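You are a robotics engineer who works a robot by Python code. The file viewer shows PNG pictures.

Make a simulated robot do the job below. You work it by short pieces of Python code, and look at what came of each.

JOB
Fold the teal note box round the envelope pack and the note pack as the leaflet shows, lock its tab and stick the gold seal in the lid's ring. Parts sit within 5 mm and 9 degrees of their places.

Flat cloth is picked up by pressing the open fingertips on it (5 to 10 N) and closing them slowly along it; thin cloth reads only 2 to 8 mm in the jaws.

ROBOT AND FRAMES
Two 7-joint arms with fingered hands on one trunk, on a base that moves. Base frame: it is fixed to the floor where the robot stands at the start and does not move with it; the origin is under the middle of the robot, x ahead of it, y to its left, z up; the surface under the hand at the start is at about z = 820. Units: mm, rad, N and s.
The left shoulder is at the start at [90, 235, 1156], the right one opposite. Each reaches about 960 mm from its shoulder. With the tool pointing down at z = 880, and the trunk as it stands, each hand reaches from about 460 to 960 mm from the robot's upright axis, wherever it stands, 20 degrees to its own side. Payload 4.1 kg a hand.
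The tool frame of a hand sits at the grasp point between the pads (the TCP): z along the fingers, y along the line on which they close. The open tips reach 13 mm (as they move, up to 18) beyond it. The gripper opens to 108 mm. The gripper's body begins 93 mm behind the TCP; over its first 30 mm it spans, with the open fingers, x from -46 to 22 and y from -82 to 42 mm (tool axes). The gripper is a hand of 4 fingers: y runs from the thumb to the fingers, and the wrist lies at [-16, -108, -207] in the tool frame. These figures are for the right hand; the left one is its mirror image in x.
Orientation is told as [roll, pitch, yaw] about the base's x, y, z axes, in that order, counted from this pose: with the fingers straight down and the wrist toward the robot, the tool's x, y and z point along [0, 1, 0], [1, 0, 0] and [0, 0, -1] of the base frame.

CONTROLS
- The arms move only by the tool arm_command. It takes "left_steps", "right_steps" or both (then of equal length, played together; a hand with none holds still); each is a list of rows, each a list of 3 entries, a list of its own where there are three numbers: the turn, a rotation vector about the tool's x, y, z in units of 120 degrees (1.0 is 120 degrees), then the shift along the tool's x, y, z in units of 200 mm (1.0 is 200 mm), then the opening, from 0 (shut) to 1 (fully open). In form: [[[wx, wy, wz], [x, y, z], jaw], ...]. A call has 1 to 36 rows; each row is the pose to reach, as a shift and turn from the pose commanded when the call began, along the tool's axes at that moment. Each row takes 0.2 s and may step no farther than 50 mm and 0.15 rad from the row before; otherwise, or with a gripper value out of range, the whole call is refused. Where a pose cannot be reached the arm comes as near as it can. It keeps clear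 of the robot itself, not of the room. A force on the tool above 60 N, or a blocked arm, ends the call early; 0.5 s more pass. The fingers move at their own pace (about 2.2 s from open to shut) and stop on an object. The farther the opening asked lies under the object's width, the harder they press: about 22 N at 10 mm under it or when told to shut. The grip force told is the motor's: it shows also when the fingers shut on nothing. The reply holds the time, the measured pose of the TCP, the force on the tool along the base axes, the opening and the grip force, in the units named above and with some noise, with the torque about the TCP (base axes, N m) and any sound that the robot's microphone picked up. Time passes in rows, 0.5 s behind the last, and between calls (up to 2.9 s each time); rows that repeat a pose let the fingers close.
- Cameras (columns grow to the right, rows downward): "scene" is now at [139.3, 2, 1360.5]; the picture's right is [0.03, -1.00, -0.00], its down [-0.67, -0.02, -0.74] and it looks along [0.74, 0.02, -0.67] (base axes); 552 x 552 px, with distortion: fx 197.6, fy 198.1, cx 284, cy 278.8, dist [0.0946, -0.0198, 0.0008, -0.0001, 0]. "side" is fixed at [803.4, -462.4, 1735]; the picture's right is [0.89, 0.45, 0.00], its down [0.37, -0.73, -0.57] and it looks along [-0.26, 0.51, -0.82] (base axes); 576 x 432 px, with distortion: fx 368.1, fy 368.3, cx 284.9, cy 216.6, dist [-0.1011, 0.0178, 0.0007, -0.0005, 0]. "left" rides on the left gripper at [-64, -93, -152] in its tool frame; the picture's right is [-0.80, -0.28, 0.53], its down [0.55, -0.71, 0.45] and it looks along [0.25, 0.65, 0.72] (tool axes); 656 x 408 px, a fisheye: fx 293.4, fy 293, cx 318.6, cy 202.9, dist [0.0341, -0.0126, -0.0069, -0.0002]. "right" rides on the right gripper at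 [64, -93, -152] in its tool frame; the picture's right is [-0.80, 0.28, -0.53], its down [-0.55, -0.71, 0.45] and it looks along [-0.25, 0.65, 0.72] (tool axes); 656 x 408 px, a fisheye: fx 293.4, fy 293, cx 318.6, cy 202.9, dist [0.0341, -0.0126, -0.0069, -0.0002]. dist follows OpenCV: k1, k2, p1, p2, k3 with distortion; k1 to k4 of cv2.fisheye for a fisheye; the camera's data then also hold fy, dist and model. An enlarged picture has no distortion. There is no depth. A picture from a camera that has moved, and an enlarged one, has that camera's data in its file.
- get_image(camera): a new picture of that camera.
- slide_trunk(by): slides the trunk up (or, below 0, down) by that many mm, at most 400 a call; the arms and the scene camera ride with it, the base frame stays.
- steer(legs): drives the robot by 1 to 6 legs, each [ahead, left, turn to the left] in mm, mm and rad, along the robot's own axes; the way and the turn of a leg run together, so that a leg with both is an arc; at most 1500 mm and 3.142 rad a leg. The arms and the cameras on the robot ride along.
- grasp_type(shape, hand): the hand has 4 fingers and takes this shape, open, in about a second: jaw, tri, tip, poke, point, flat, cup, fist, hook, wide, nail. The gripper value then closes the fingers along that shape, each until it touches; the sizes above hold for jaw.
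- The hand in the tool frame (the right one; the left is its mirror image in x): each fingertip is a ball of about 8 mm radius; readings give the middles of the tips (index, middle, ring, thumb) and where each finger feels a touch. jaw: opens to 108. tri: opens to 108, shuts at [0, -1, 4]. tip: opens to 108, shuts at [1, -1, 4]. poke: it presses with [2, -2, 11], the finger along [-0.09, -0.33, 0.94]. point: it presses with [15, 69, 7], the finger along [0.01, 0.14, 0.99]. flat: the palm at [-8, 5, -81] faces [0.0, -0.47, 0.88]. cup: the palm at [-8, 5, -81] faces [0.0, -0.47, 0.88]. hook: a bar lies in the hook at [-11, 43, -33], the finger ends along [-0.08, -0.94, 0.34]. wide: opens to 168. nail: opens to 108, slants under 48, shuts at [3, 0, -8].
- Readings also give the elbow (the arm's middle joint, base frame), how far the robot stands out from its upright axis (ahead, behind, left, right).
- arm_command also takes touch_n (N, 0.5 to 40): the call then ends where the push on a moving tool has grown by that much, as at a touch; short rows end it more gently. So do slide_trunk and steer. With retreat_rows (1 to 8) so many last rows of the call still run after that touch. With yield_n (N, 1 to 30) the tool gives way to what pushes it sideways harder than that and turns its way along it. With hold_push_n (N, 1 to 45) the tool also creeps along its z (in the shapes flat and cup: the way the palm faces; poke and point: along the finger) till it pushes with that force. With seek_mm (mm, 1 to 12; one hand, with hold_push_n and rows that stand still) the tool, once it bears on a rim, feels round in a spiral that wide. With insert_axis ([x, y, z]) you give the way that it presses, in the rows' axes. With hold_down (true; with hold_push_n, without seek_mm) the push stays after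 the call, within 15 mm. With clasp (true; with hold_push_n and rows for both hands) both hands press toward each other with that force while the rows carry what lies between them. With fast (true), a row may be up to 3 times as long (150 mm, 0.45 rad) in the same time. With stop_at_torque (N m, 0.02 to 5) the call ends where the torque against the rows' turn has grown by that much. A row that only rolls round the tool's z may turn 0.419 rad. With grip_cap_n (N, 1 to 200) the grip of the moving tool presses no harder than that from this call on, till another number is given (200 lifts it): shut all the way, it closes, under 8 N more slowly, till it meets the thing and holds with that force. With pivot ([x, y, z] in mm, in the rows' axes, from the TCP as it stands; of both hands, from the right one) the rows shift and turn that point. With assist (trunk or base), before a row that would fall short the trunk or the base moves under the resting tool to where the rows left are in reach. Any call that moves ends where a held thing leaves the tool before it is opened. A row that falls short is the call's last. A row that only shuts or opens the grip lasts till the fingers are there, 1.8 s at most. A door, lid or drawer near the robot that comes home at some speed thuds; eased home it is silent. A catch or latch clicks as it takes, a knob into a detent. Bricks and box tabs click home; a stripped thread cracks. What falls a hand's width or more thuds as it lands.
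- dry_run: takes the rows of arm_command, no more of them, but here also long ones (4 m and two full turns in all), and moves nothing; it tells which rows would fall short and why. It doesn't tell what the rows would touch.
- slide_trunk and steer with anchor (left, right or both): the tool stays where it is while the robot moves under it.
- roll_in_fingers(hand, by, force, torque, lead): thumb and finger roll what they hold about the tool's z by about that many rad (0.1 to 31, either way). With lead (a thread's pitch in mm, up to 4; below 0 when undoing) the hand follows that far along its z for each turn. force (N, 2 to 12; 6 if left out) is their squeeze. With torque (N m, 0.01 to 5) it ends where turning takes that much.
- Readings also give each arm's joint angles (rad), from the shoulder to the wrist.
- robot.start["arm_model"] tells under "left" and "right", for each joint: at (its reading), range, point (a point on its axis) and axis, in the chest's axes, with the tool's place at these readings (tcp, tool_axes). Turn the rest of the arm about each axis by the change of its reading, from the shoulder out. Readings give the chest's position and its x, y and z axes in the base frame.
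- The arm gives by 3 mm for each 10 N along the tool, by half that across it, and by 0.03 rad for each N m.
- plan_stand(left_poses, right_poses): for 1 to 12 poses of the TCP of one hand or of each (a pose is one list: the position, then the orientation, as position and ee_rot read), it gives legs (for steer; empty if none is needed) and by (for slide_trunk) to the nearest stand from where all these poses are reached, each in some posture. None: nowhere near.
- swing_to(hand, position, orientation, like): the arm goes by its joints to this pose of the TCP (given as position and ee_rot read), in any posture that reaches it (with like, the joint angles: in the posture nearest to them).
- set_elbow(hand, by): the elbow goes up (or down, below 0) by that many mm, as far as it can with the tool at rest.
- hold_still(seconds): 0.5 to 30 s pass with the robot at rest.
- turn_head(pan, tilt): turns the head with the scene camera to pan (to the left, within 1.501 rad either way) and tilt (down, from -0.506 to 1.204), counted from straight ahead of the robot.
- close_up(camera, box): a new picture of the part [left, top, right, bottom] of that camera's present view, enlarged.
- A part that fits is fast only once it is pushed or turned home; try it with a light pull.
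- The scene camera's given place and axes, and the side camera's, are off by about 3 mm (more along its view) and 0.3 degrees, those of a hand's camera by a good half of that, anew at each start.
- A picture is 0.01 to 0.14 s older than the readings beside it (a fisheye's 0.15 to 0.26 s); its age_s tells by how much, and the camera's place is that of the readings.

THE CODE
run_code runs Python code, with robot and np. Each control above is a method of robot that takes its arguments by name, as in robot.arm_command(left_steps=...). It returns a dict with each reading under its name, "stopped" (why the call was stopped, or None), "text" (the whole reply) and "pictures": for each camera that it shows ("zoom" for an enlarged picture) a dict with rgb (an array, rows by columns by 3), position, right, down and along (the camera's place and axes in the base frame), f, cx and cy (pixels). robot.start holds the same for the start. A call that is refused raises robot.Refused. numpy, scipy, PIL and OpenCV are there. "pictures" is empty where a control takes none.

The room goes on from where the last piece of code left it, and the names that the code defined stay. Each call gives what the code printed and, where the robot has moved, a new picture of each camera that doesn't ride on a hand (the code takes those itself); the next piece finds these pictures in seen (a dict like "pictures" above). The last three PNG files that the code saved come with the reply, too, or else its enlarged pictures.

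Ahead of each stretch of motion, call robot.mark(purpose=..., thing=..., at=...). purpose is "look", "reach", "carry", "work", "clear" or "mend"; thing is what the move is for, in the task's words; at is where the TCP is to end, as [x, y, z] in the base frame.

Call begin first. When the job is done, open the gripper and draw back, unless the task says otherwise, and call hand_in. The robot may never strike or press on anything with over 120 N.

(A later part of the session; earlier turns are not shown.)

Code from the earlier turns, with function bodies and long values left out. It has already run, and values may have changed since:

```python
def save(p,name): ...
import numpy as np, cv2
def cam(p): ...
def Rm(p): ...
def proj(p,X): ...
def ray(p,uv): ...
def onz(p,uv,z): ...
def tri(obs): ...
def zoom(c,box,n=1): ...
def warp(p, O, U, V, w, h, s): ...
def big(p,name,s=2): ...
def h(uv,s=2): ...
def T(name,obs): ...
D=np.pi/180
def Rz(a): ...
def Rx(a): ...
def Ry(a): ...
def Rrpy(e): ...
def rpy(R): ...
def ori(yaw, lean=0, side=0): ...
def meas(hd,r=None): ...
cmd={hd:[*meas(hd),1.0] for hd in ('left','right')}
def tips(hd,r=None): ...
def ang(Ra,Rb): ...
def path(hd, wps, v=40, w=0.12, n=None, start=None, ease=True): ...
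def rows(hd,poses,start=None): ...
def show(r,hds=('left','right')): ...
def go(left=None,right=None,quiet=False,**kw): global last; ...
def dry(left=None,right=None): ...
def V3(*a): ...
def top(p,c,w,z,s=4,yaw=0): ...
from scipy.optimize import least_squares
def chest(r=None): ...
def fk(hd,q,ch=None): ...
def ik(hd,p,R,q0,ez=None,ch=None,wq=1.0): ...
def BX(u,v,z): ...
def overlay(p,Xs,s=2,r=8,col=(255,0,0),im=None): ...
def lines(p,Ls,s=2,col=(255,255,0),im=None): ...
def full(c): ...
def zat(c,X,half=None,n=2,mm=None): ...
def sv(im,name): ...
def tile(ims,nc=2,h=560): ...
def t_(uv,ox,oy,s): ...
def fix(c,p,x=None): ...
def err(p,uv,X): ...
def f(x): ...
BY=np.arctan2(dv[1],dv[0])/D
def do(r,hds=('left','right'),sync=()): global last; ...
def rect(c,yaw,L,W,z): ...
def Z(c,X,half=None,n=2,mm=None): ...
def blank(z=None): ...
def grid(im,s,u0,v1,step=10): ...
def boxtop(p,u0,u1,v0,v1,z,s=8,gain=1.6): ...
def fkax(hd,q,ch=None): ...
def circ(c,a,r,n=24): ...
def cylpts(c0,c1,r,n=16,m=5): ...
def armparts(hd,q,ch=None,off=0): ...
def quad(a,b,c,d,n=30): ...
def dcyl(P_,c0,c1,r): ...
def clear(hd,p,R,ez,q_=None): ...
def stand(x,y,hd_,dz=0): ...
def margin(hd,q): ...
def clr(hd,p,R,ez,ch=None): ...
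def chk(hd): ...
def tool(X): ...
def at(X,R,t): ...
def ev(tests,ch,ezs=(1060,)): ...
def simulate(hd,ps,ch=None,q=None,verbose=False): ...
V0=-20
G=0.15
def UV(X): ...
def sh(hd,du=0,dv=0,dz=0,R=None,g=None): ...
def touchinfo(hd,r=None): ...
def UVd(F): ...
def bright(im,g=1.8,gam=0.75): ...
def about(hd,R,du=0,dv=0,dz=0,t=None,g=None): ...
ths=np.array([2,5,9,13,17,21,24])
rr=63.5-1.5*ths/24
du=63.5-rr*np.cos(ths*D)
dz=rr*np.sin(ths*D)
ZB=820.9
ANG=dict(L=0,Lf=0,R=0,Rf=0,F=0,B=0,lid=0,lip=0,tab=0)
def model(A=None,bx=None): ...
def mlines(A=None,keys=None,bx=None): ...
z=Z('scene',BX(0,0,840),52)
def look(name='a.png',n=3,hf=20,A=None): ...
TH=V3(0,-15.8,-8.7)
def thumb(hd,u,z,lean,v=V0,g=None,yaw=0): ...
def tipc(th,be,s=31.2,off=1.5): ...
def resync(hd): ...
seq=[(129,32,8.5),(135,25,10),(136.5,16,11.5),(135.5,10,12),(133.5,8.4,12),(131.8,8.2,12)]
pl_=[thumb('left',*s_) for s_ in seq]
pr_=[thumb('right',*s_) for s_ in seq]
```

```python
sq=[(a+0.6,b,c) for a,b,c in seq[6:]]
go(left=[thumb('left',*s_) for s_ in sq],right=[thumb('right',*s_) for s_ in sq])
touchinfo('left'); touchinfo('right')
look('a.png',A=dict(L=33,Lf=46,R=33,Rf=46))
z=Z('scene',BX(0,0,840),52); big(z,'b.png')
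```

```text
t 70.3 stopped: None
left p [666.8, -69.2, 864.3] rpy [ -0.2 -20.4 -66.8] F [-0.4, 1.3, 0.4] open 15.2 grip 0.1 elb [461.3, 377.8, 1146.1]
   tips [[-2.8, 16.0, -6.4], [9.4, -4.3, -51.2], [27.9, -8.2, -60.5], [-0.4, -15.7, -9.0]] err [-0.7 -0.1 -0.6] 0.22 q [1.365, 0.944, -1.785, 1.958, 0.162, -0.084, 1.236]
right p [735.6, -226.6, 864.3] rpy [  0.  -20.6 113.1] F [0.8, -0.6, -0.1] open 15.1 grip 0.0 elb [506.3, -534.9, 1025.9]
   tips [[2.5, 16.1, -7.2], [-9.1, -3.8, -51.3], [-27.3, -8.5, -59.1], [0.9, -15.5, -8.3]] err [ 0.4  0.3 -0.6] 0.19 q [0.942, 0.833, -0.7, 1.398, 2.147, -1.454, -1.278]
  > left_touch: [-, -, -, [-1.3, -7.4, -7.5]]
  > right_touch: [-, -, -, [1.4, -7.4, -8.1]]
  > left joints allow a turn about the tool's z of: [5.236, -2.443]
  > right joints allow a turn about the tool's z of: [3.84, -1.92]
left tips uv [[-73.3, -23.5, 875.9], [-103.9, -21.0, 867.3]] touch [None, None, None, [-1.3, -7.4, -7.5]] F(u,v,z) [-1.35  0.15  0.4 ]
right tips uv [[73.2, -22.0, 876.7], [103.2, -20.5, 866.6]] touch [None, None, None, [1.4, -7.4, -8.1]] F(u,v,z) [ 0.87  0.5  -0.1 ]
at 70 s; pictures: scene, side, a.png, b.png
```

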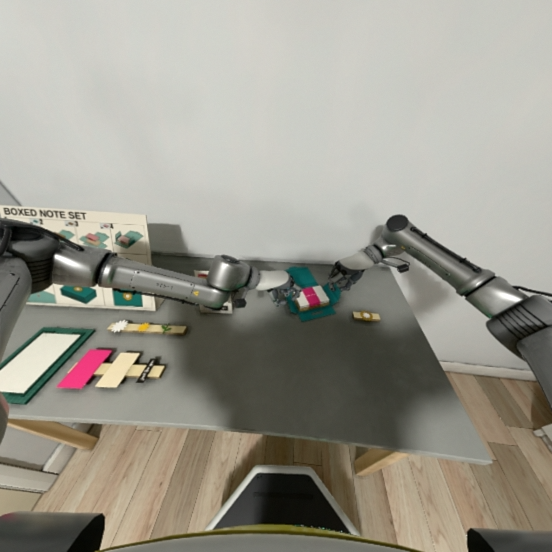

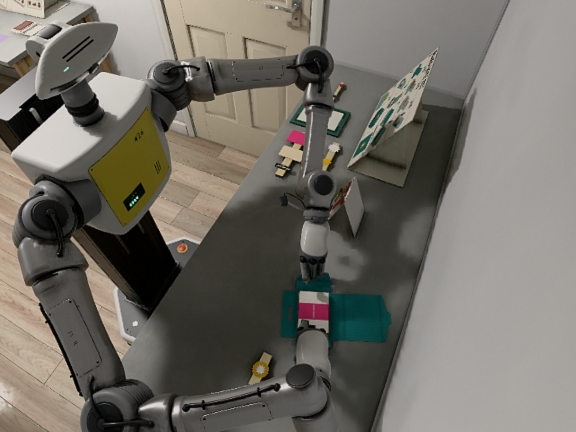

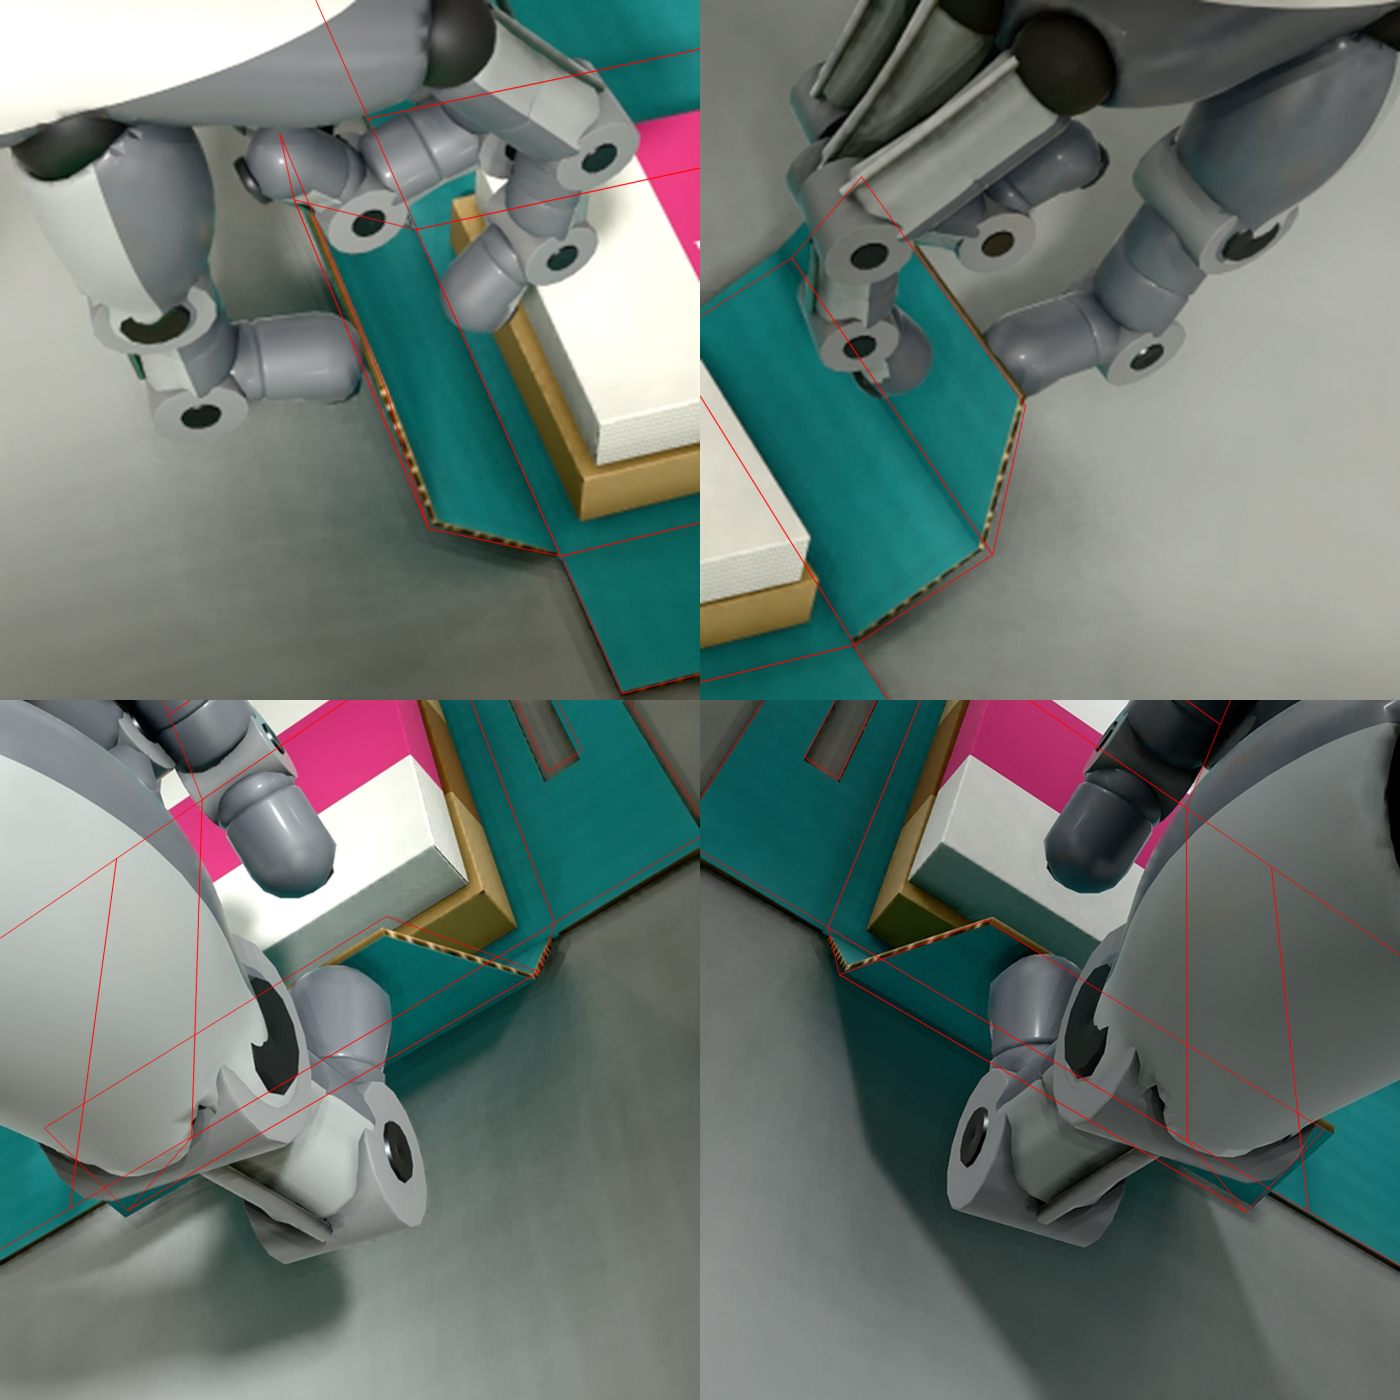

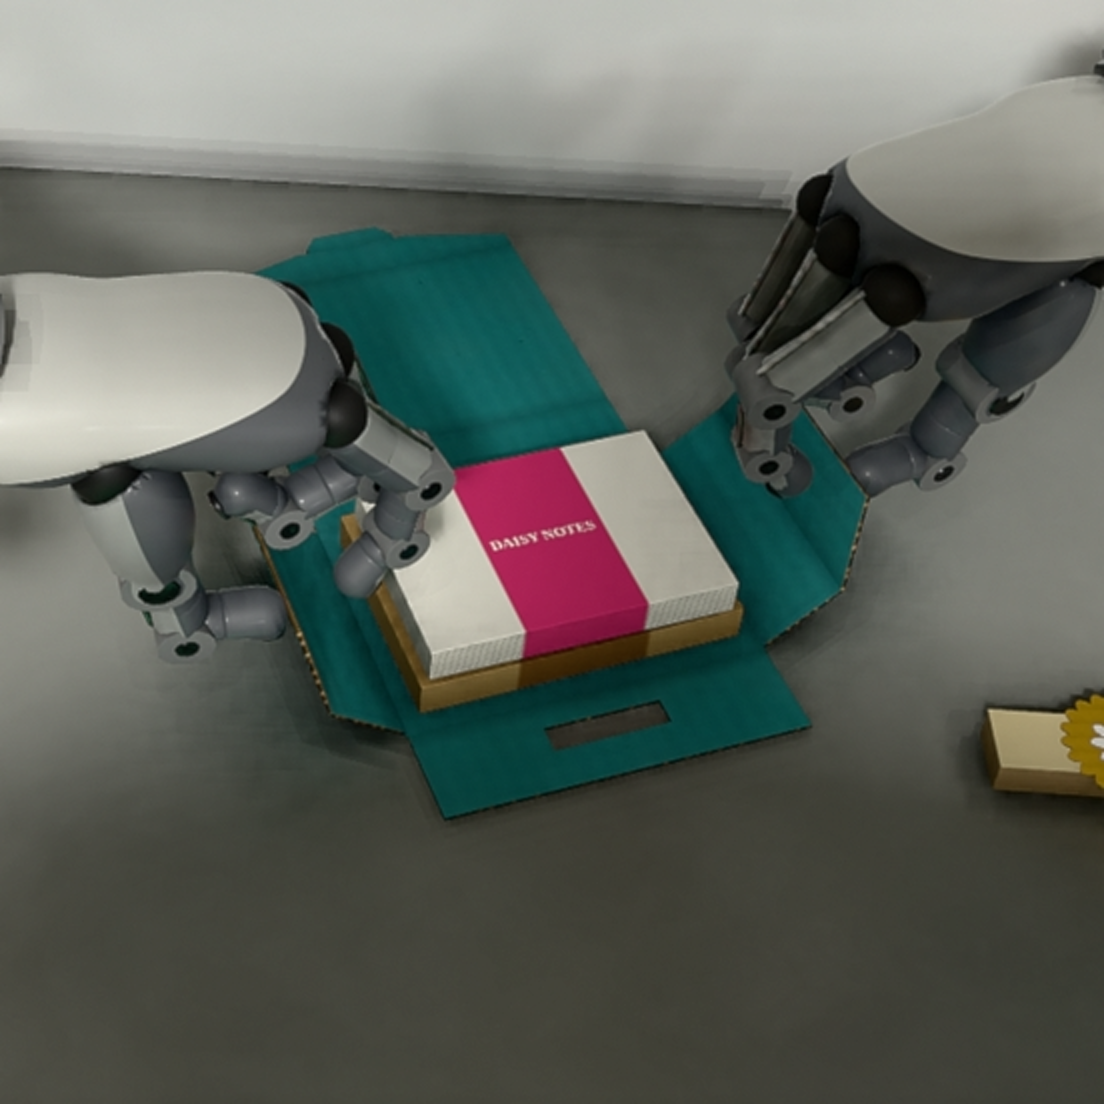

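```python
sq=[(110,44.5,20.5),(117,40,20.5),(123,33,20),(123,25,20),(120,19,19)]
go(left=[thumb('left',*s_) for s_ in sq],right=[thumb('right',*s_) for s_ in sq])
touchinfo('left'); touchinfo('right')
zS=Z('scene',BX(0,0,840),46,4); zS['rgb']=bright(zS['rgb'],1.2,0.9); sv(lines(zS,mlines(dict(L=22,Lf=30,R=22,Rf=30)),2,(255,0,0)),'b.png')
look('a.png',A=dict(L=22,Lf=30,R=22,Rf=30))
```

```text
t 71.8 stopped: None
left p [659.4, -54.0, 837.3] rpy [  0.1 -19.4 -66.9] F [-0.2, 0.0, -0.7] open 15.8 grip 0.0 elb [454.8, 381.8, 1128.6]
   tips [[-2.8, 16.0, -6.4], [9.4, -4.3, -51.2], [27.9, -8.2, -60.5], [-1.4, -17.6, -8.5]] err [-1.6  0.1  0.5] 0.38 q [1.307, 0.953, -1.787, 1.951, 0.136, -0.082, 1.203]
right p [743.1, -242.2, 835.9] rpy [ -0.1 -19.1 113.2] F [-0.1, 0.2, 0.1] open 14.6 grip 0.1 elb [506.4, -533.6, 1017.4]
   tips [[2.5, 16.1, -7.2], [-9.1, -3.8, -51.3], [-27.3, -8.5, -59.1], [0.9, -15.7, -7.9]] err [ 1.4 -0.3 -0.9] 0.21 q [0.922, 0.817, -0.707, 1.344, 2.107, -1.471, -1.339]
  > left joints allow a turn about the tool's z of: [5.236, -2.443]
  > right joints allow a turn about the tool's z of: [3.84, -1.92]
left tips uv [[-90.0, -24.3, 848.6], [-122.4, -22.8, 839.5]] touch None F(u,v,z) [-0.08 -0.18 -0.7 ]
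right tips uv [[90.2, -21.3, 848.0], [120.4, -19.8, 838.2]] touch None F(u,v,z) [-0.22 -0.01  0.1 ]
at 72 s; pictures: scene, side, b.png, a.png
```

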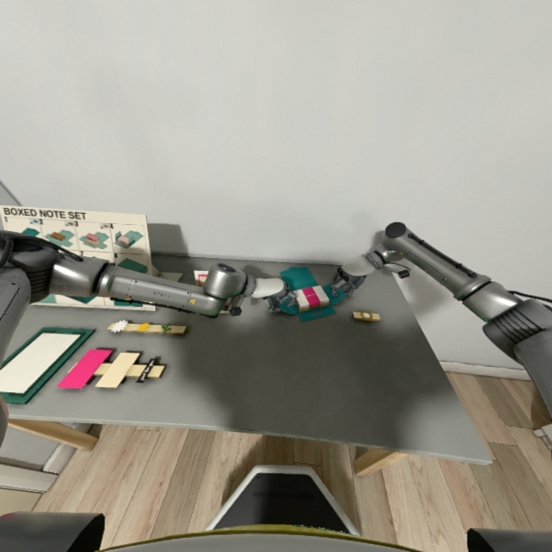

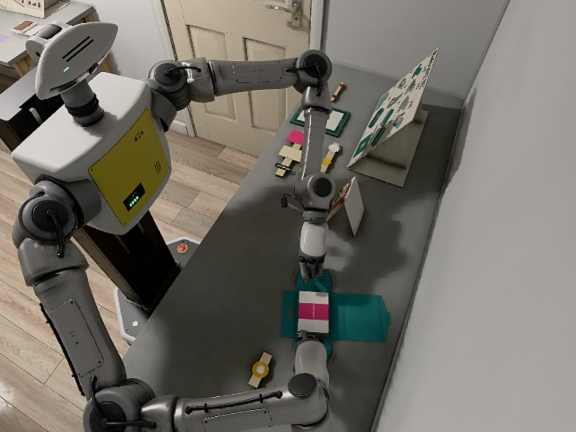

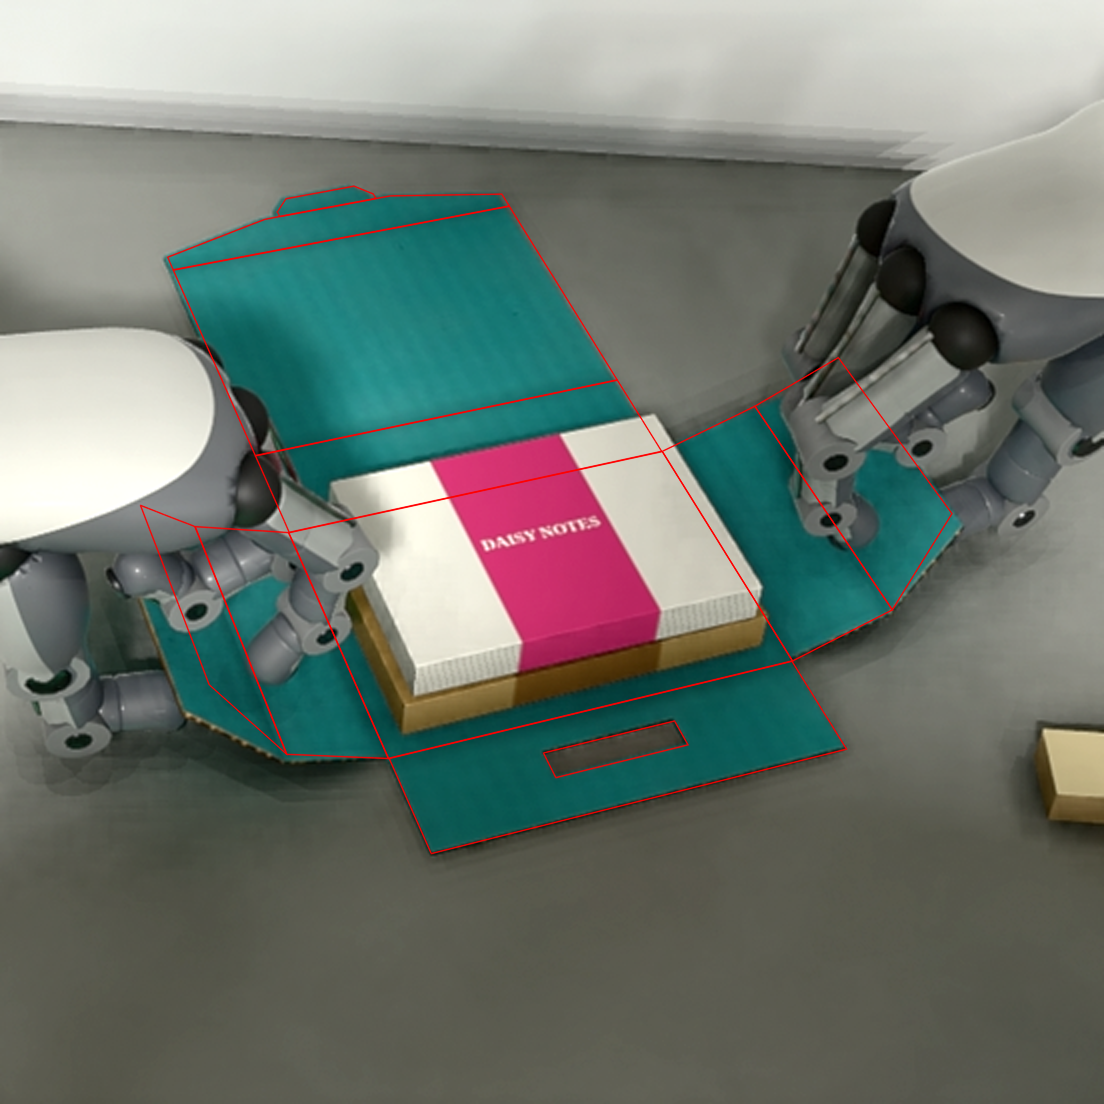

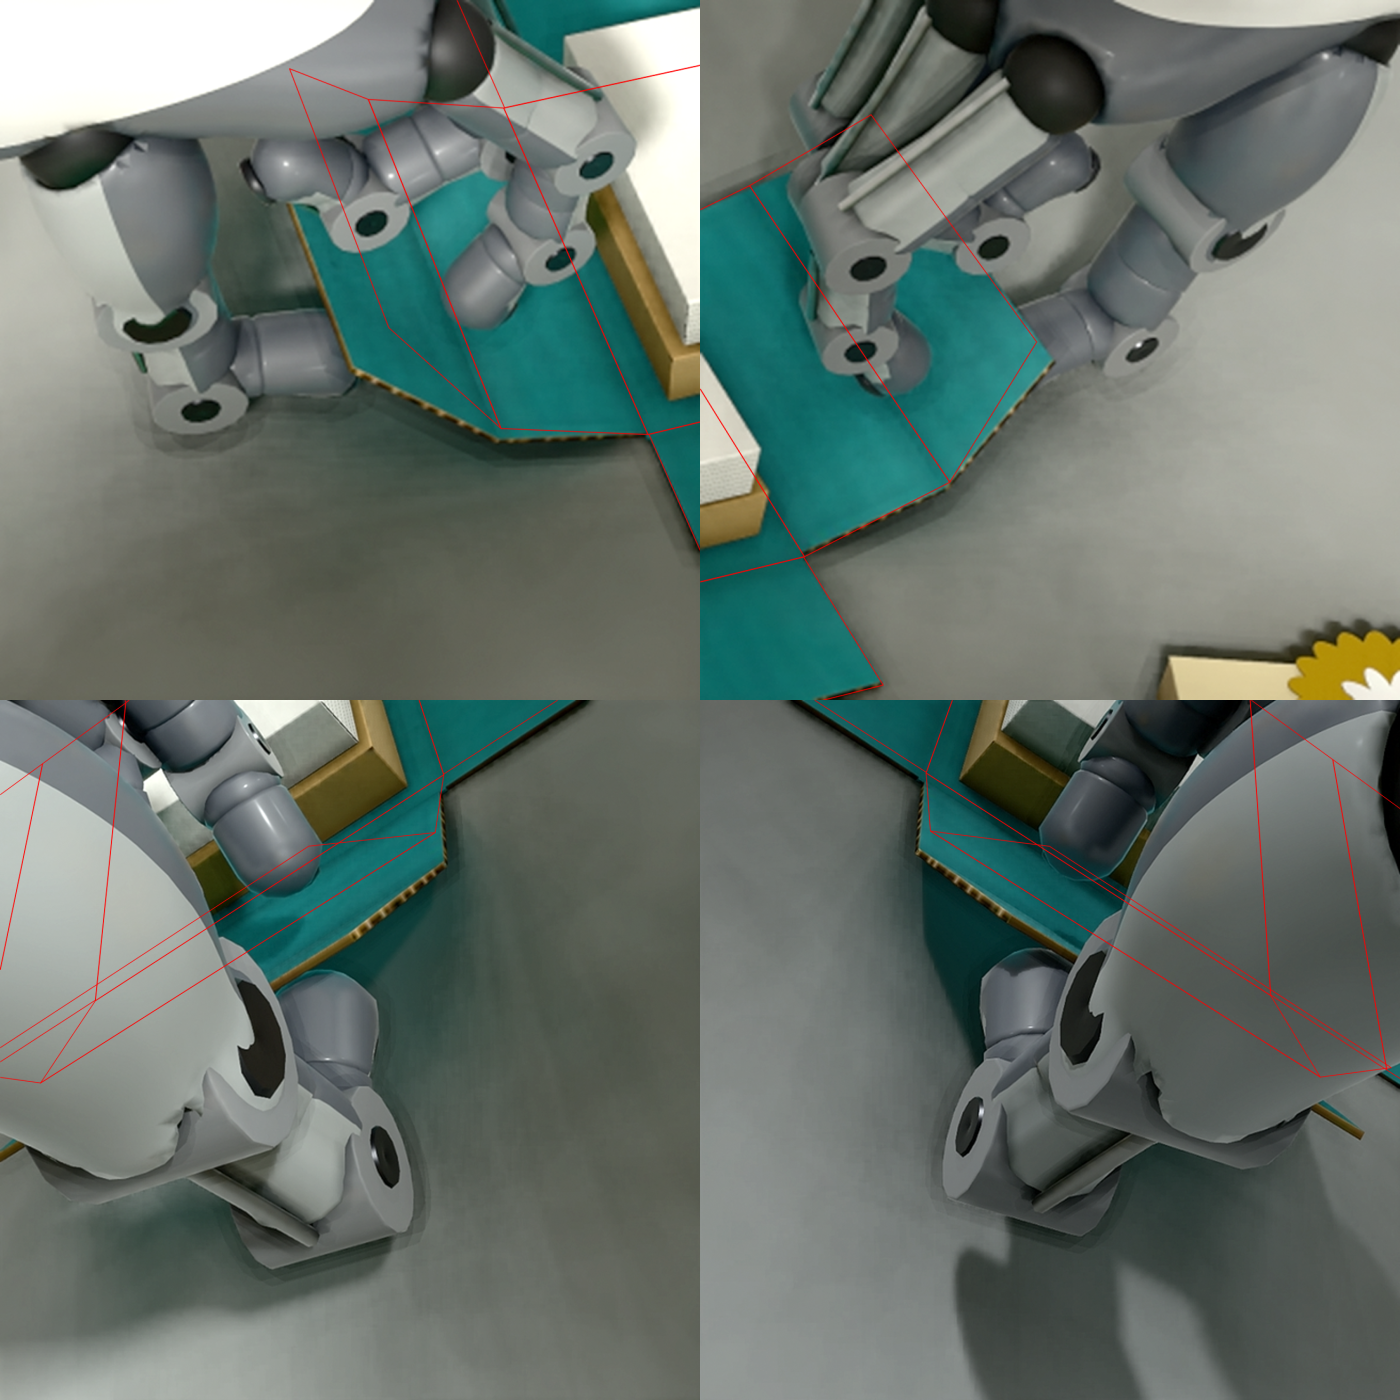

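```python
def fitang(obs,keys,x0=None):
    def f(x):
        M=model(dict(zip(keys,x))); return np.concatenate([err(p,np.array(uv),M[k][i]) for p,k,i,uv in obs])
    s=least_squares(f,x0 or [ANG[k]+5 for k in keys]); print(dict(zip(keys,s.x.round(1))),s.fun.round(1)); ANG.update(zip(keys,s.x))
fitang([(zS,'L',1,h((288,759))),(zS,'Lf',1,h((187,711))),(zS,'R',1,h((891,609))),(zS,'Rf',1,h((960,523)))],['L','Lf','R','Rf'])
def onplane(p,uv,O,n):
    v=ray(p,uv)[0]; return p['position']+v*((O-p['position'])@n)/(v@n)
pm,Rmm=meas('left')
for nm,uv,x in (('iDIP',(326,637),-11),('iPIP',(350,572),-14),('mDIP',(196,612),1),('tIP',(77,741),-10),('iMCP',(258,490),-14)):
    print(nm,tool(onplane(zS,h(uv),pm+Rmm[:,0]*x,Rmm[:,0])))
```

```text
{'L': np.float64(19.0), 'Lf': np.float64(16.7), 'R': np.float64(20.9), 'Rf': np.float64(20.4)} [-1.1 -0.3 -0.7 -0.6  0.3  0.4  0.5 -0.6]
iDIP [-11.   32.4 -16.2]
iPIP [-14.   45.8 -40.7]
mDIP [  1.    3.8 -34.3]
tIP [-10.  -40.2 -19.6]
iMCP [-14.   34.  -85.2]
at 72 s; pictures: none, as the robot has not moved
```

```python
HC=dict(idx=((1.5,16.2,-7.2),8.7),iDIP=((4,32.4,-16.2),9),iPIP=((6,45,-41),10),mDIP=((-10,8,-31),9),mPIP=((-12,36,-32),10),mtip=((-9.5,-4.5,-51),8.3),rPIP=((-32,28,-42),10),rDIP=((-29,3,-40),9),tIP=((-3,-38,-19),9),iMCP=((9,30,-86),12))
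def hand_pts(hd,p,R,C=None):
    mx=V3(1 if hd=='right' else -1,1,1); return {k:(p+R@(mx*V3(*c)),r) for k,(c,r) in (C or HC).items()}
def polypts(v,n=22):
    v=np.array(v)
    if len(v)==4: return quad(*v,n)
    return np.r_[quad(v[0],v[1],v[4],v[5],n),quad(v[1],v[2],v[3],v[4],n)]
def packpts(): 
    return np.r_[polypts([BX(u,v,847.3) for u,v in ((-52.6,-37),(52.6,-37),(52.6,37),(-52.6,37))],40),polypts([BX(u,v,833.2) for u,v in ((-55.7,-39),(55.7,-39),(55.7,39),(-55.7,39))],40)]
def handclear(hd,pose,A,C=None,keys=None):
    M=model(A); Pn=np.concatenate([polypts(v) for k,v in M.items() if k!='slot' and (keys is None or k in keys)]); Pk=packpts(); H=hand_pts(hd,pose[0],pose[1],C)
    d={k:np.linalg.norm(Pn-c,axis=1).min()-r for k,(c,r) in H.items()}; e={k:np.linalg.norm(Pk-c,axis=1).min()-r for k,(c,r) in H.items()}
    a=min(d,key=d.get); b=min(e,key=e.get)
    return '%s %.1f | pack %s %.1f | low %.1f'%(a,d[a],b,e[b],min(c[2]-r for c,r in H.values())-819.6)
def handhand(pl,pr,Cl=None,Cr=None):
    A=hand_pts('left',pl[0],pl[1],Cl); B=hand_pts('right',pr[0],pr[1],Cr)
    return min(np.linalg.norm(a-b)-r-s for a,r in A.values() for b,s in B.values())
sq=[(115.5,15.5,19,0,20,20)]
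for th,be,s_,ln,yw in ((21,22,15,19,0),(27,26,14.5,19.5,-1),(36,27,14,21,-3),(47,27,13.5,23,-6),(58,27,13,25.5,-9),(69,27,13,28,-12),(80,27,13,30.5,-15),(90,27,13,33,-17),(99,27,13,35,-19),(106,27,13,36.5,-20),(110,27,13,37,-20)):
    c=tipc(th,be,s_,9.6); sq.append((c[0],c[1],ln,yw,th,be))
pl_=[thumb('left',a,b,c,V0+12*i/len(sq),yaw=y) for i,(a,b,c,y,_,_) in enumerate(sq)]; pr_=[thumb('right',a,b,c,V0+12*i/len(sq),yaw=y) for i,(a,b,c,y,_,_) in enumerate(sq)]
pl_=[thumb('left',a,b,c,yaw=y) for i,(a,b,c,y,_,_) in enumerate(sq)]; pr_=[thumb('right',a,b,c,yaw=y) for i,(a,b,c,y,_,_) in enumerate(sq)]
for s_,a,b in zip(sq,pl_,pr_): print(np.round(s_,1),handclear('right',b,dict(R=s_[4],Rf=s_[5])),'hh %.1f'%handhand(a,b))
for hd in ('left','right'): resync(hd)
simulate('left',pl_,verbose=True); simulate('right',pr_)
dry(left=pl_,right=pr_)
```

```text
[115.5  15.5  19.    0.   20.   20. ] idx 6.7 | pack iDIP 14.1 | low 10.3 hh 117.1
[109.9  14.8  19.    0.   21.   22. ] idx 7.5 | pack iDIP 9.0 | low 9.6 hh 105.8
[107.4  20.5  19.5  -1.   27.   26. ] rDIP 10.0 | pack iDIP 11.9 | low 15.1 hh 101.5
[103.2  27.1  21.   -3.   36.   27. ] mDIP 7.2 | pack idx 14.2 | low 21.1 hh 95.6
[97.2 34.  23.  -6.  47.  27. ] mDIP 3.8 | pack idx 15.0 | low 27.1 hh 86.9
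[90.  39.5 25.5 -9.  58.  27. ] mDIP 2.6 | pack idx 18.1 | low 31.5 hh 77.2
[ 82.   44.1  28.  -12.   69.   27. ] mDIP 5.1 | pack idx 22.7 | low 35.1 hh 66.1
[ 73.2  47.   30.5 -15.   80.   27. ] idx 4.6 | pack idx 26.9 | low 37.0 hh 53.4
[ 64.9  48.2  33.  -17.   90.   27. ] idx 2.4 | pack idx 29.3 | low 37.1 hh 39.9
[ 57.3  48.1  35.  -19.   99.   27. ] idx 2.4 | pack tIP 24.3 | low 36.1 hh 27.4
[ 51.5  47.1  36.5 -20.  106.   27. ] idx 4.0 | pack tIP 18.4 | low 34.5 hh 17.7
[ 48.2  46.2  37.  -20.  110.   27. ] idx 5.1 | pack tIP 15.1 | low 33.4 hh 11.8
[[ 38.6 169.4  72.3 239.9   0.6  -0. ]
 [ 37.9 169.2  71.6 237.6   0.6  -0. ]
 [ 42.1 171.2  75.5 237.4   0.6  -0. ]
 [ 48.3 171.8  77.2 237.7   0.6  -0. ]
 [ 56.7 170.   77.4 238.5   0.6  -0. ]
 [ 64.7 166.7  74.6 239.6   0.5  -0. ]
 [ 73.  163.2  70.9 240.7   0.5  -0. ]
 [ 81.6 159.8  65.6 242.    0.5  -0. ]
 [ 87.  157.1  58.5 242.9   0.5  -0. ]
 [ 91.9 155.8  51.5 243.8   0.5  -0. ]
 [ 94.2 155.2  45.4 244.    0.6  -0. ]
 [ 94.  154.8  42.9 243.2   0.6  -0. ]]
left 12 rows; min card,leaf,low,wall,margin,-err [ 37.86 154.82  42.88 237.4    0.53  -0.  ] end [ 94. 155.  43. 243.] [ 0.87  0.74 -1.31  1.94 -0.23 -0.48  1.35] [422. 354. 974.]
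right 12 rows; min card,leaf,low,wall,margin,-err [351.35 597.85  71.93  56.65   0.53  -0.  ] end [351. 598.  90. 130.] [ 0.71  0.85 -0.58  1.64  2.18 -1.01 -1.13] [ 457. -565.  973.]
every row is in reach
left fingertips at the last pose, as now bent (base frame): [[700.0, -125.0, 883.0], [679.0, -87.0, 906.0], [687.0, -68.0, 911.0], [682.0, -104.0, 865.0]]
right fingertips at the last pose, as now bent (base frame): [[715.0, -165.0, 885.0], [729.0, -207.0, 908.0], [747.0, -214.0, 912.0], [718.0, -191.0, 867.0]]
at 72 s; pictures: scene, side
```

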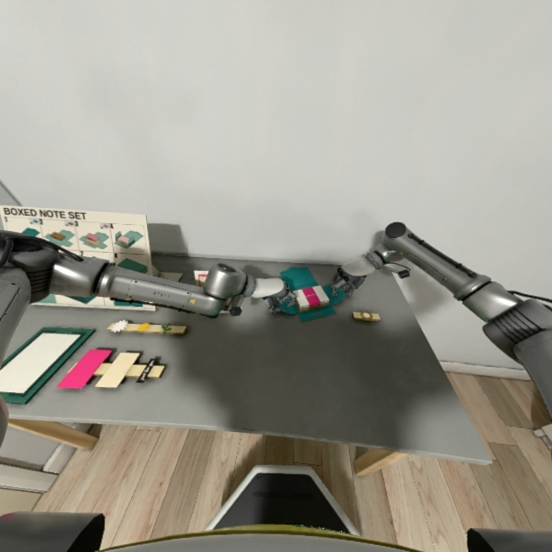

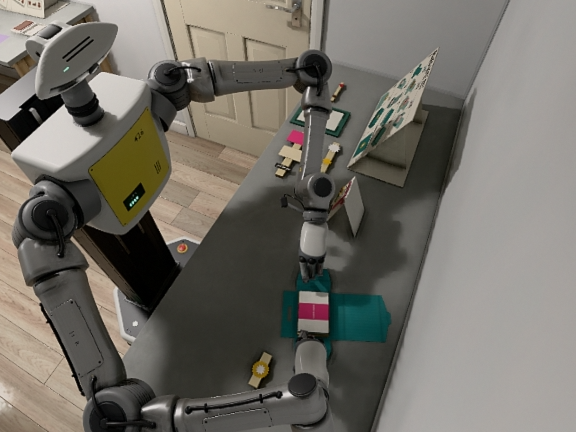

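```python
go(left=pl_[:9],right=pr_[:9],touch_n=6)
touchinfo('left'); touchinfo('right'); chk('left'); chk('right')
A=dict(L=90,Lf=27,R=90,Rf=27)
zS=Z('scene',BX(0,0,845),40,4); zS['rgb']=bright(zS['rgb'],1.2,0.9); sv(lines(zS,mlines(A),2,(255,0,0)),'b.png')
look('a.png',A=A)
```

```text
t 75.2 stopped: None
left p [688.9, -101.9, 869.8] rpy [  0.1 -32.8 -49.6] F [0.3, 0.8, 0.4] open 15.7 grip 0.1 elb [427.5, 369.1, 1010.0]
   tips [[-2.8, 16.0, -6.4], [9.4, -4.3, -51.2], [27.9, -8.2, -60.5], [-1.0, -15.8, -9.8]] err [ 1.5  0.2 -0.7] 0.32 q [0.956, 0.819, -1.382, 1.993, -0.105, -0.452, 1.312]
right p [724.1, -188.7, 871.9] rpy [  0.2 -32.7  96.3] F [-0.3, 0.1, 0.3] open 16.9 grip 0.1 elb [466.6, -567.8, 990.2]
   tips [[2.5, 16.1, -7.2], [-9.1, -3.8, -51.3], [-27.3, -8.5, -59.1], [1.0, -15.9, -10.0]] err [-0.9  1.   1.4] 0.41 q [0.764, 0.878, -0.611, 1.616, 2.178, -1.087, -1.122]
  > left_touch: [-, -, -, [-5.9, -12.5, 1.1]]
  > right_touch: [-, -, -, [6.4, -11.3, -0.5]]
  > left joints allow a turn about the tool's z of: [5.236, -1.92]
  > right joints allow a turn about the tool's z of: [0.698, -2.269]
left tips uv [[-36.9, -13.0, 883.8], [-64.7, -19.7, 869.5]] touch [None, None, None, [-5.9, -12.5, 1.1]] F(u,v,z) [-0.62  0.59  0.4 ]
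right tips uv [[36.4, -14.7, 886.7], [64.1, -21.6, 871.7]] touch [None, None, None, [6.4, -11.3, -0.5]] F(u,v,z) [-0.21 -0.24  0.3 ]
left card 87 leaf 155 low 58
right card 362 leaf 603 low 101
at 75 s; pictures: scene, side, b.png, a.png
```

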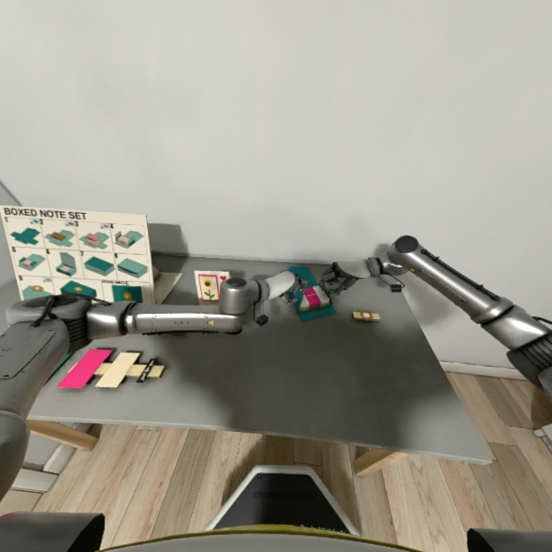

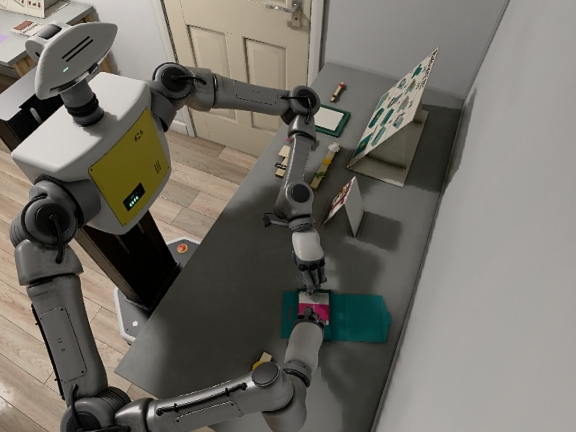

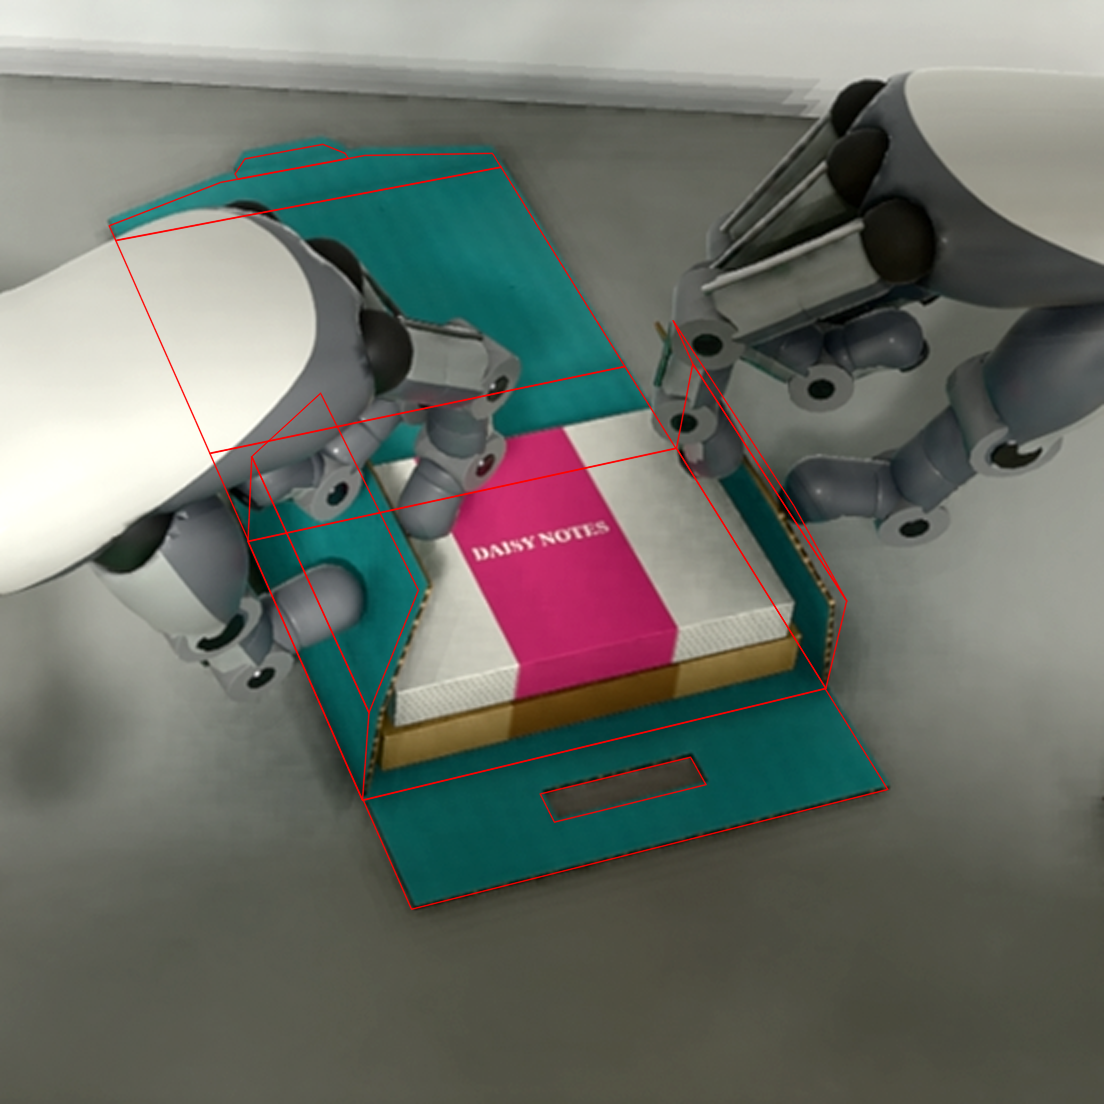

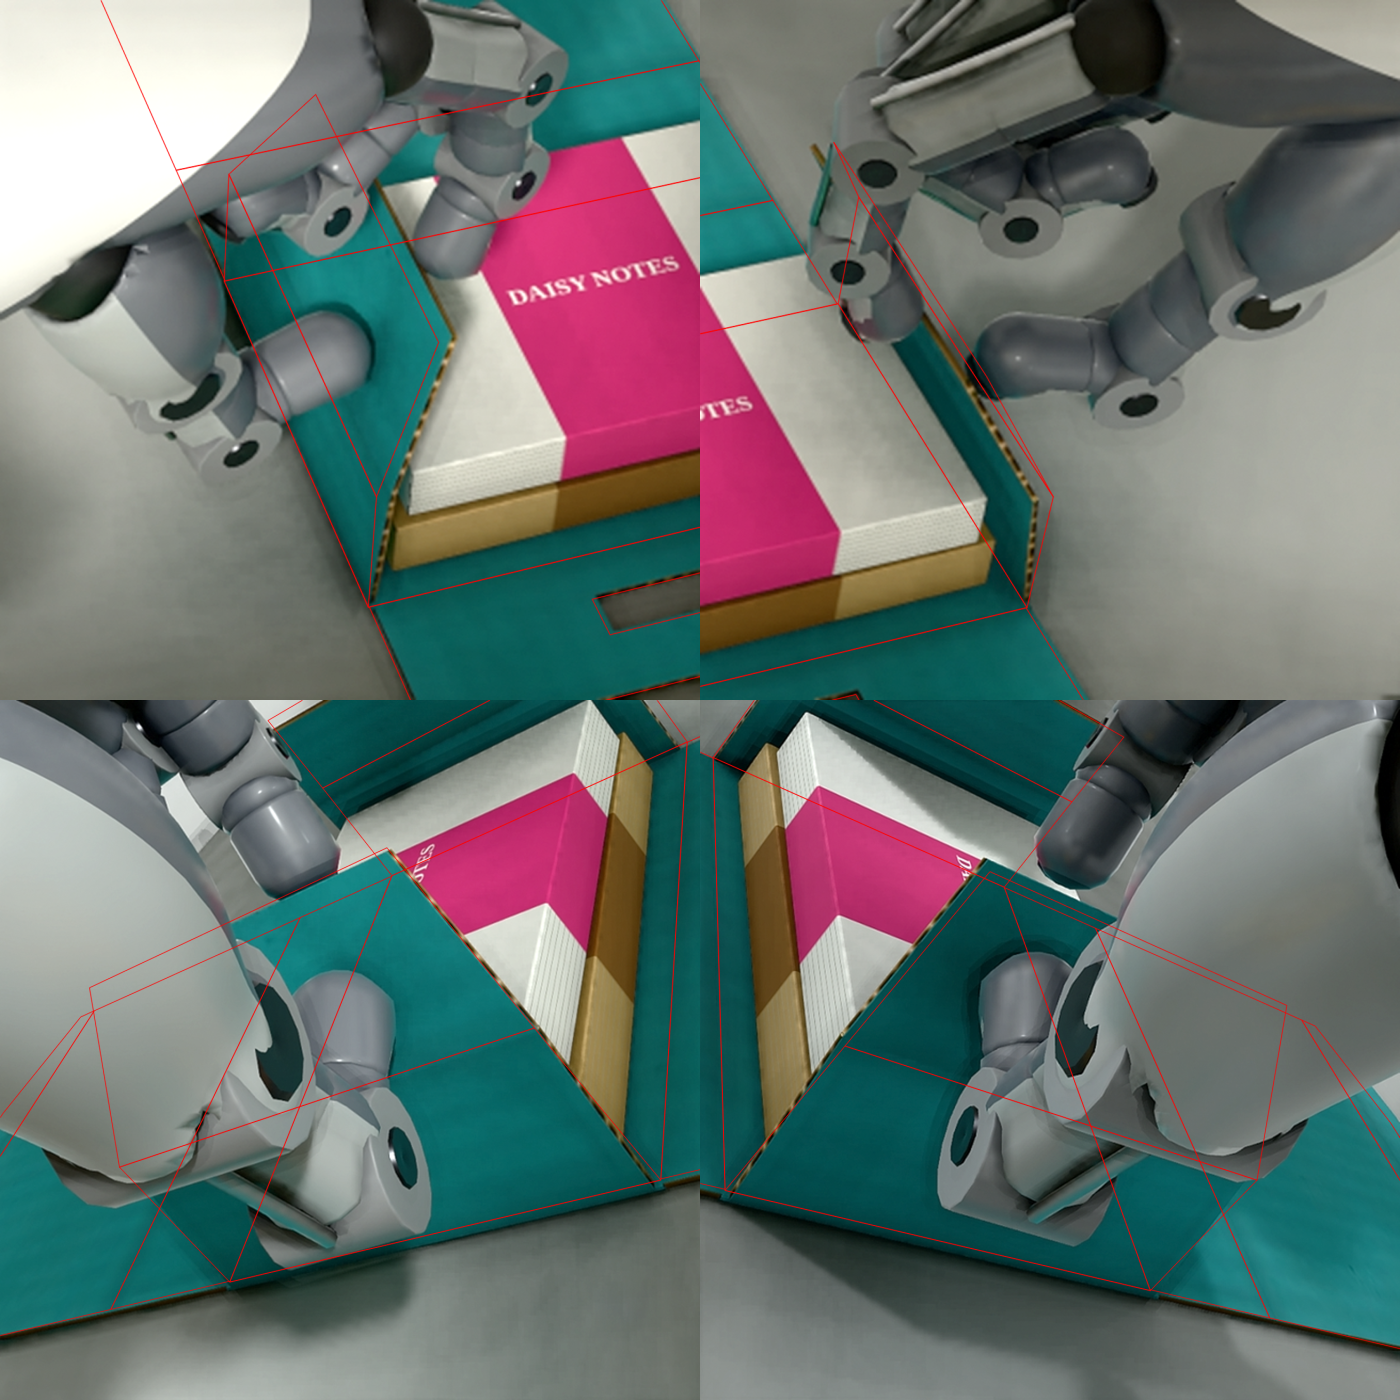

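```python
NAILC=V3(5.2,4.0,9.2)
def nailpose(hd,u,z,lean,yaw,v=V0,g=None,c=NAILC):
    sg=1 if hd=='right' else -1; R=ori(BY+sg*(90+yaw),lean)
    return (at(BX(sg*u,v,ZB+z),R,TH+c*V3(sg,1,1)),R,G if g is None else g)
for hd in ('left','right'):
    p,R=meas(hd); print(hd,UV(p+R@(TH+NAILC*V3(1 if hd=='right' else -1,1,1))),tipc(96.5,20,13))
fitang([(zS,'L',1,h((391,706))),(zS,'Lf',1,h((424,583))),(zS,'R',1,h((828,597)))],['L','Lf','R'],[95,20,95])
```

```text
left [[-54.9 -21.1 863. ]] [54.09 44.4 ]
right [[ 54.1 -23.  865.1]] [54.09 44.4 ]
{'L': np.float64(100.3), 'Lf': np.float64(8.0), 'R': np.float64(97.5)} [ 0.1  0.5 -0.   0.4  0.6  1.9]
at 75 s; pictures: none, as the robot has not moved
```

```python
sq=[(101,19,12,33.5,-19),(105,21,12,33.5,-22),(108,25,12,33,-25),(108.5,34,12.5,31.5,-28),(108.5,43,12.5,30,-31),(108.5,50,12.5,29,-33)]
pl_=[nailpose('left',*tipc(a,b,s_),ln,y,-22) for a,b,s_,ln,y in sq]; pr_=[nailpose('right',*tipc(a,b,s_),ln,y,-22) for a,b,s_,ln,y in sq]
for s_,a,b in zip(sq,pl_,pr_): print(s_,tipc(*s_[:3]).round(1),handclear('right',b,dict(R=s_[0],Rf=s_[1])),'hh %.1f'%handhand(a,b))
for hd in ('left','right'): resync(hd)
simulate('left',pl_); simulate('right',pr_)
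dry(left=pl_,right=pr_)
go(left=pl_,right=pr_,touch_n=5)
touchinfo('left'); touchinfo('right'); chk('left')
A=dict(L=108.5,Lf=50,R=108.5,Rf=50)
zS=Z('scene',BX(0,0,845),40,4); zS['rgb']=bright(zS['rgb'],1.2,0.9); sv(lines(zS,mlines(A),2,(255,0,0)),'b.png')
look('a.png',A=A)
```

```text
(101, 19, 12, 33.5, -19) [51.3 42.8] idx -0.2 | pack tIP 28.1 | low 36.9 hh 33.2
(105, 21, 12, 33.5, -22) [48.  41.8] idx -0.5 | pack tIP 24.5 | low 35.9 hh 27.6
(108, 25, 12, 33, -25) [45.1 40.5] idx 0.2 | pack tIP 21.3 | low 34.9 hh 22.6
(108.5, 34, 12.5, 31.5, -28) [42.9 39.4] idx 2.4 | pack tIP 18.9 | low 34.7 hh 17.9
(108.5, 43, 12.5, 30, -31) [41.7 37.9] idx 4.5 | pack tIP 17.1 | low 34.0 hh 13.8
(108.5, 50, 12.5, 29, -33) [40.9 36.6] idx 6.4 | pack tIP 15.6 | low 33.3 hh 11.3
left 6 rows; min card,leaf,low,wall,margin,-err [ 93.13 158.97  55.75 243.54   0.48  -0.  ] end [130. 170.  66. 249.] [ 0.96  0.7  -1.39  2.04 -0.08 -0.87  1.37] [446. 333. 990.]
right 6 rows; min card,leaf,low,wall,margin,-err [338.01 584.43  95.44 122.24   0.65  -0.  ] end [338. 584.  95. 170.] [ 0.74  0.98 -0.75  1.86  1.88 -0.69 -0.74] [ 446. -598. 1005.]
every row is in reach
left fingertips at the last pose, as now bent (base frame): [[702.0, -121.0, 876.0], [676.0, -90.0, 905.0], [680.0, -71.0, 911.0], [679.0, -104.0, 862.0]]
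right fingertips at the last pose, as now bent (base frame): [[722.0, -167.0, 876.0], [726.0, -207.0, 905.0], [742.0, -217.0, 910.0], [718.0, -196.0, 862.0]]
t 77.3 stopped: stopped in row 6 (right hand): the force on the tool changed by as much as was asked; the commanded pose now lies on the row's line, as far along as the tool got
left p [694.5, -114.1, 865.5] rpy [ -0.2 -29.6 -35.2] F [-0.8, 1.5, 0.3] open 15.4 grip 0.0 elb [447.4, 337.3, 996.3]
   tips [[-2.8, 16.0, -6.4], [9.4, -4.3, -51.2], [27.9, -8.2, -60.5], [-1.0, -15.8, -9.8]] err [0. 0. 0.] 0.0 q [0.97, 0.716, -1.398, 2.047, -0.098, -0.845, 1.388]
right p [722.4, -179.7, 865.8] rpy [ -0.2 -29.9  82.1] F [0.9, -1.2, 1.9] open 17.4 grip 0.1 elb [447.0, -600.3, 1008.0]
   tips [[1.7, 17.2, -6.9], [-9.1, -3.8, -51.3], [-27.3, -8.5, -59.1], [0.9, -16.6, -8.8]] err [0. 0. 0.] 0.0 q [0.737, 0.988, -0.737, 1.859, 1.95, -0.71, -0.806]
  > left_touch: [-, -, -, [-6.1, -13.4, -1.6]]
  > right_touch: [[-2.0, 13.3, -1.4], -, -, [6.2, -12.8, -0.2]]
  > left joints allow a turn about the tool's z of: [4.014, -1.571]
  > right joints allow a turn about the tool's z of: [0.175, -2.793]
  > stopped in row 6 (right hand): the force on the tool changed by as much as was asked; the commanded pose now lies on the row's line, as far along as the tool got
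left tips uv [[-23.2, -9.7, 879.0], [-49.2, -23.5, 866.2]] touch [None, None, None, [-6.1, -13.4, -1.6]] F(u,v,z) [-1.69 -0.14  0.3 ]
right tips uv [[26.7, -8.7, 880.3], [53.0, -23.7, 865.2]] touch [[-2.0, 13.3, -1.4], None, None, [6.2, -12.8, -0.2]] F(u,v,z) [1.46 0.35 1.9 ]
left card 126 leaf 165 low 65
at 77 s; pictures: scene, side, b.png, a.png
```

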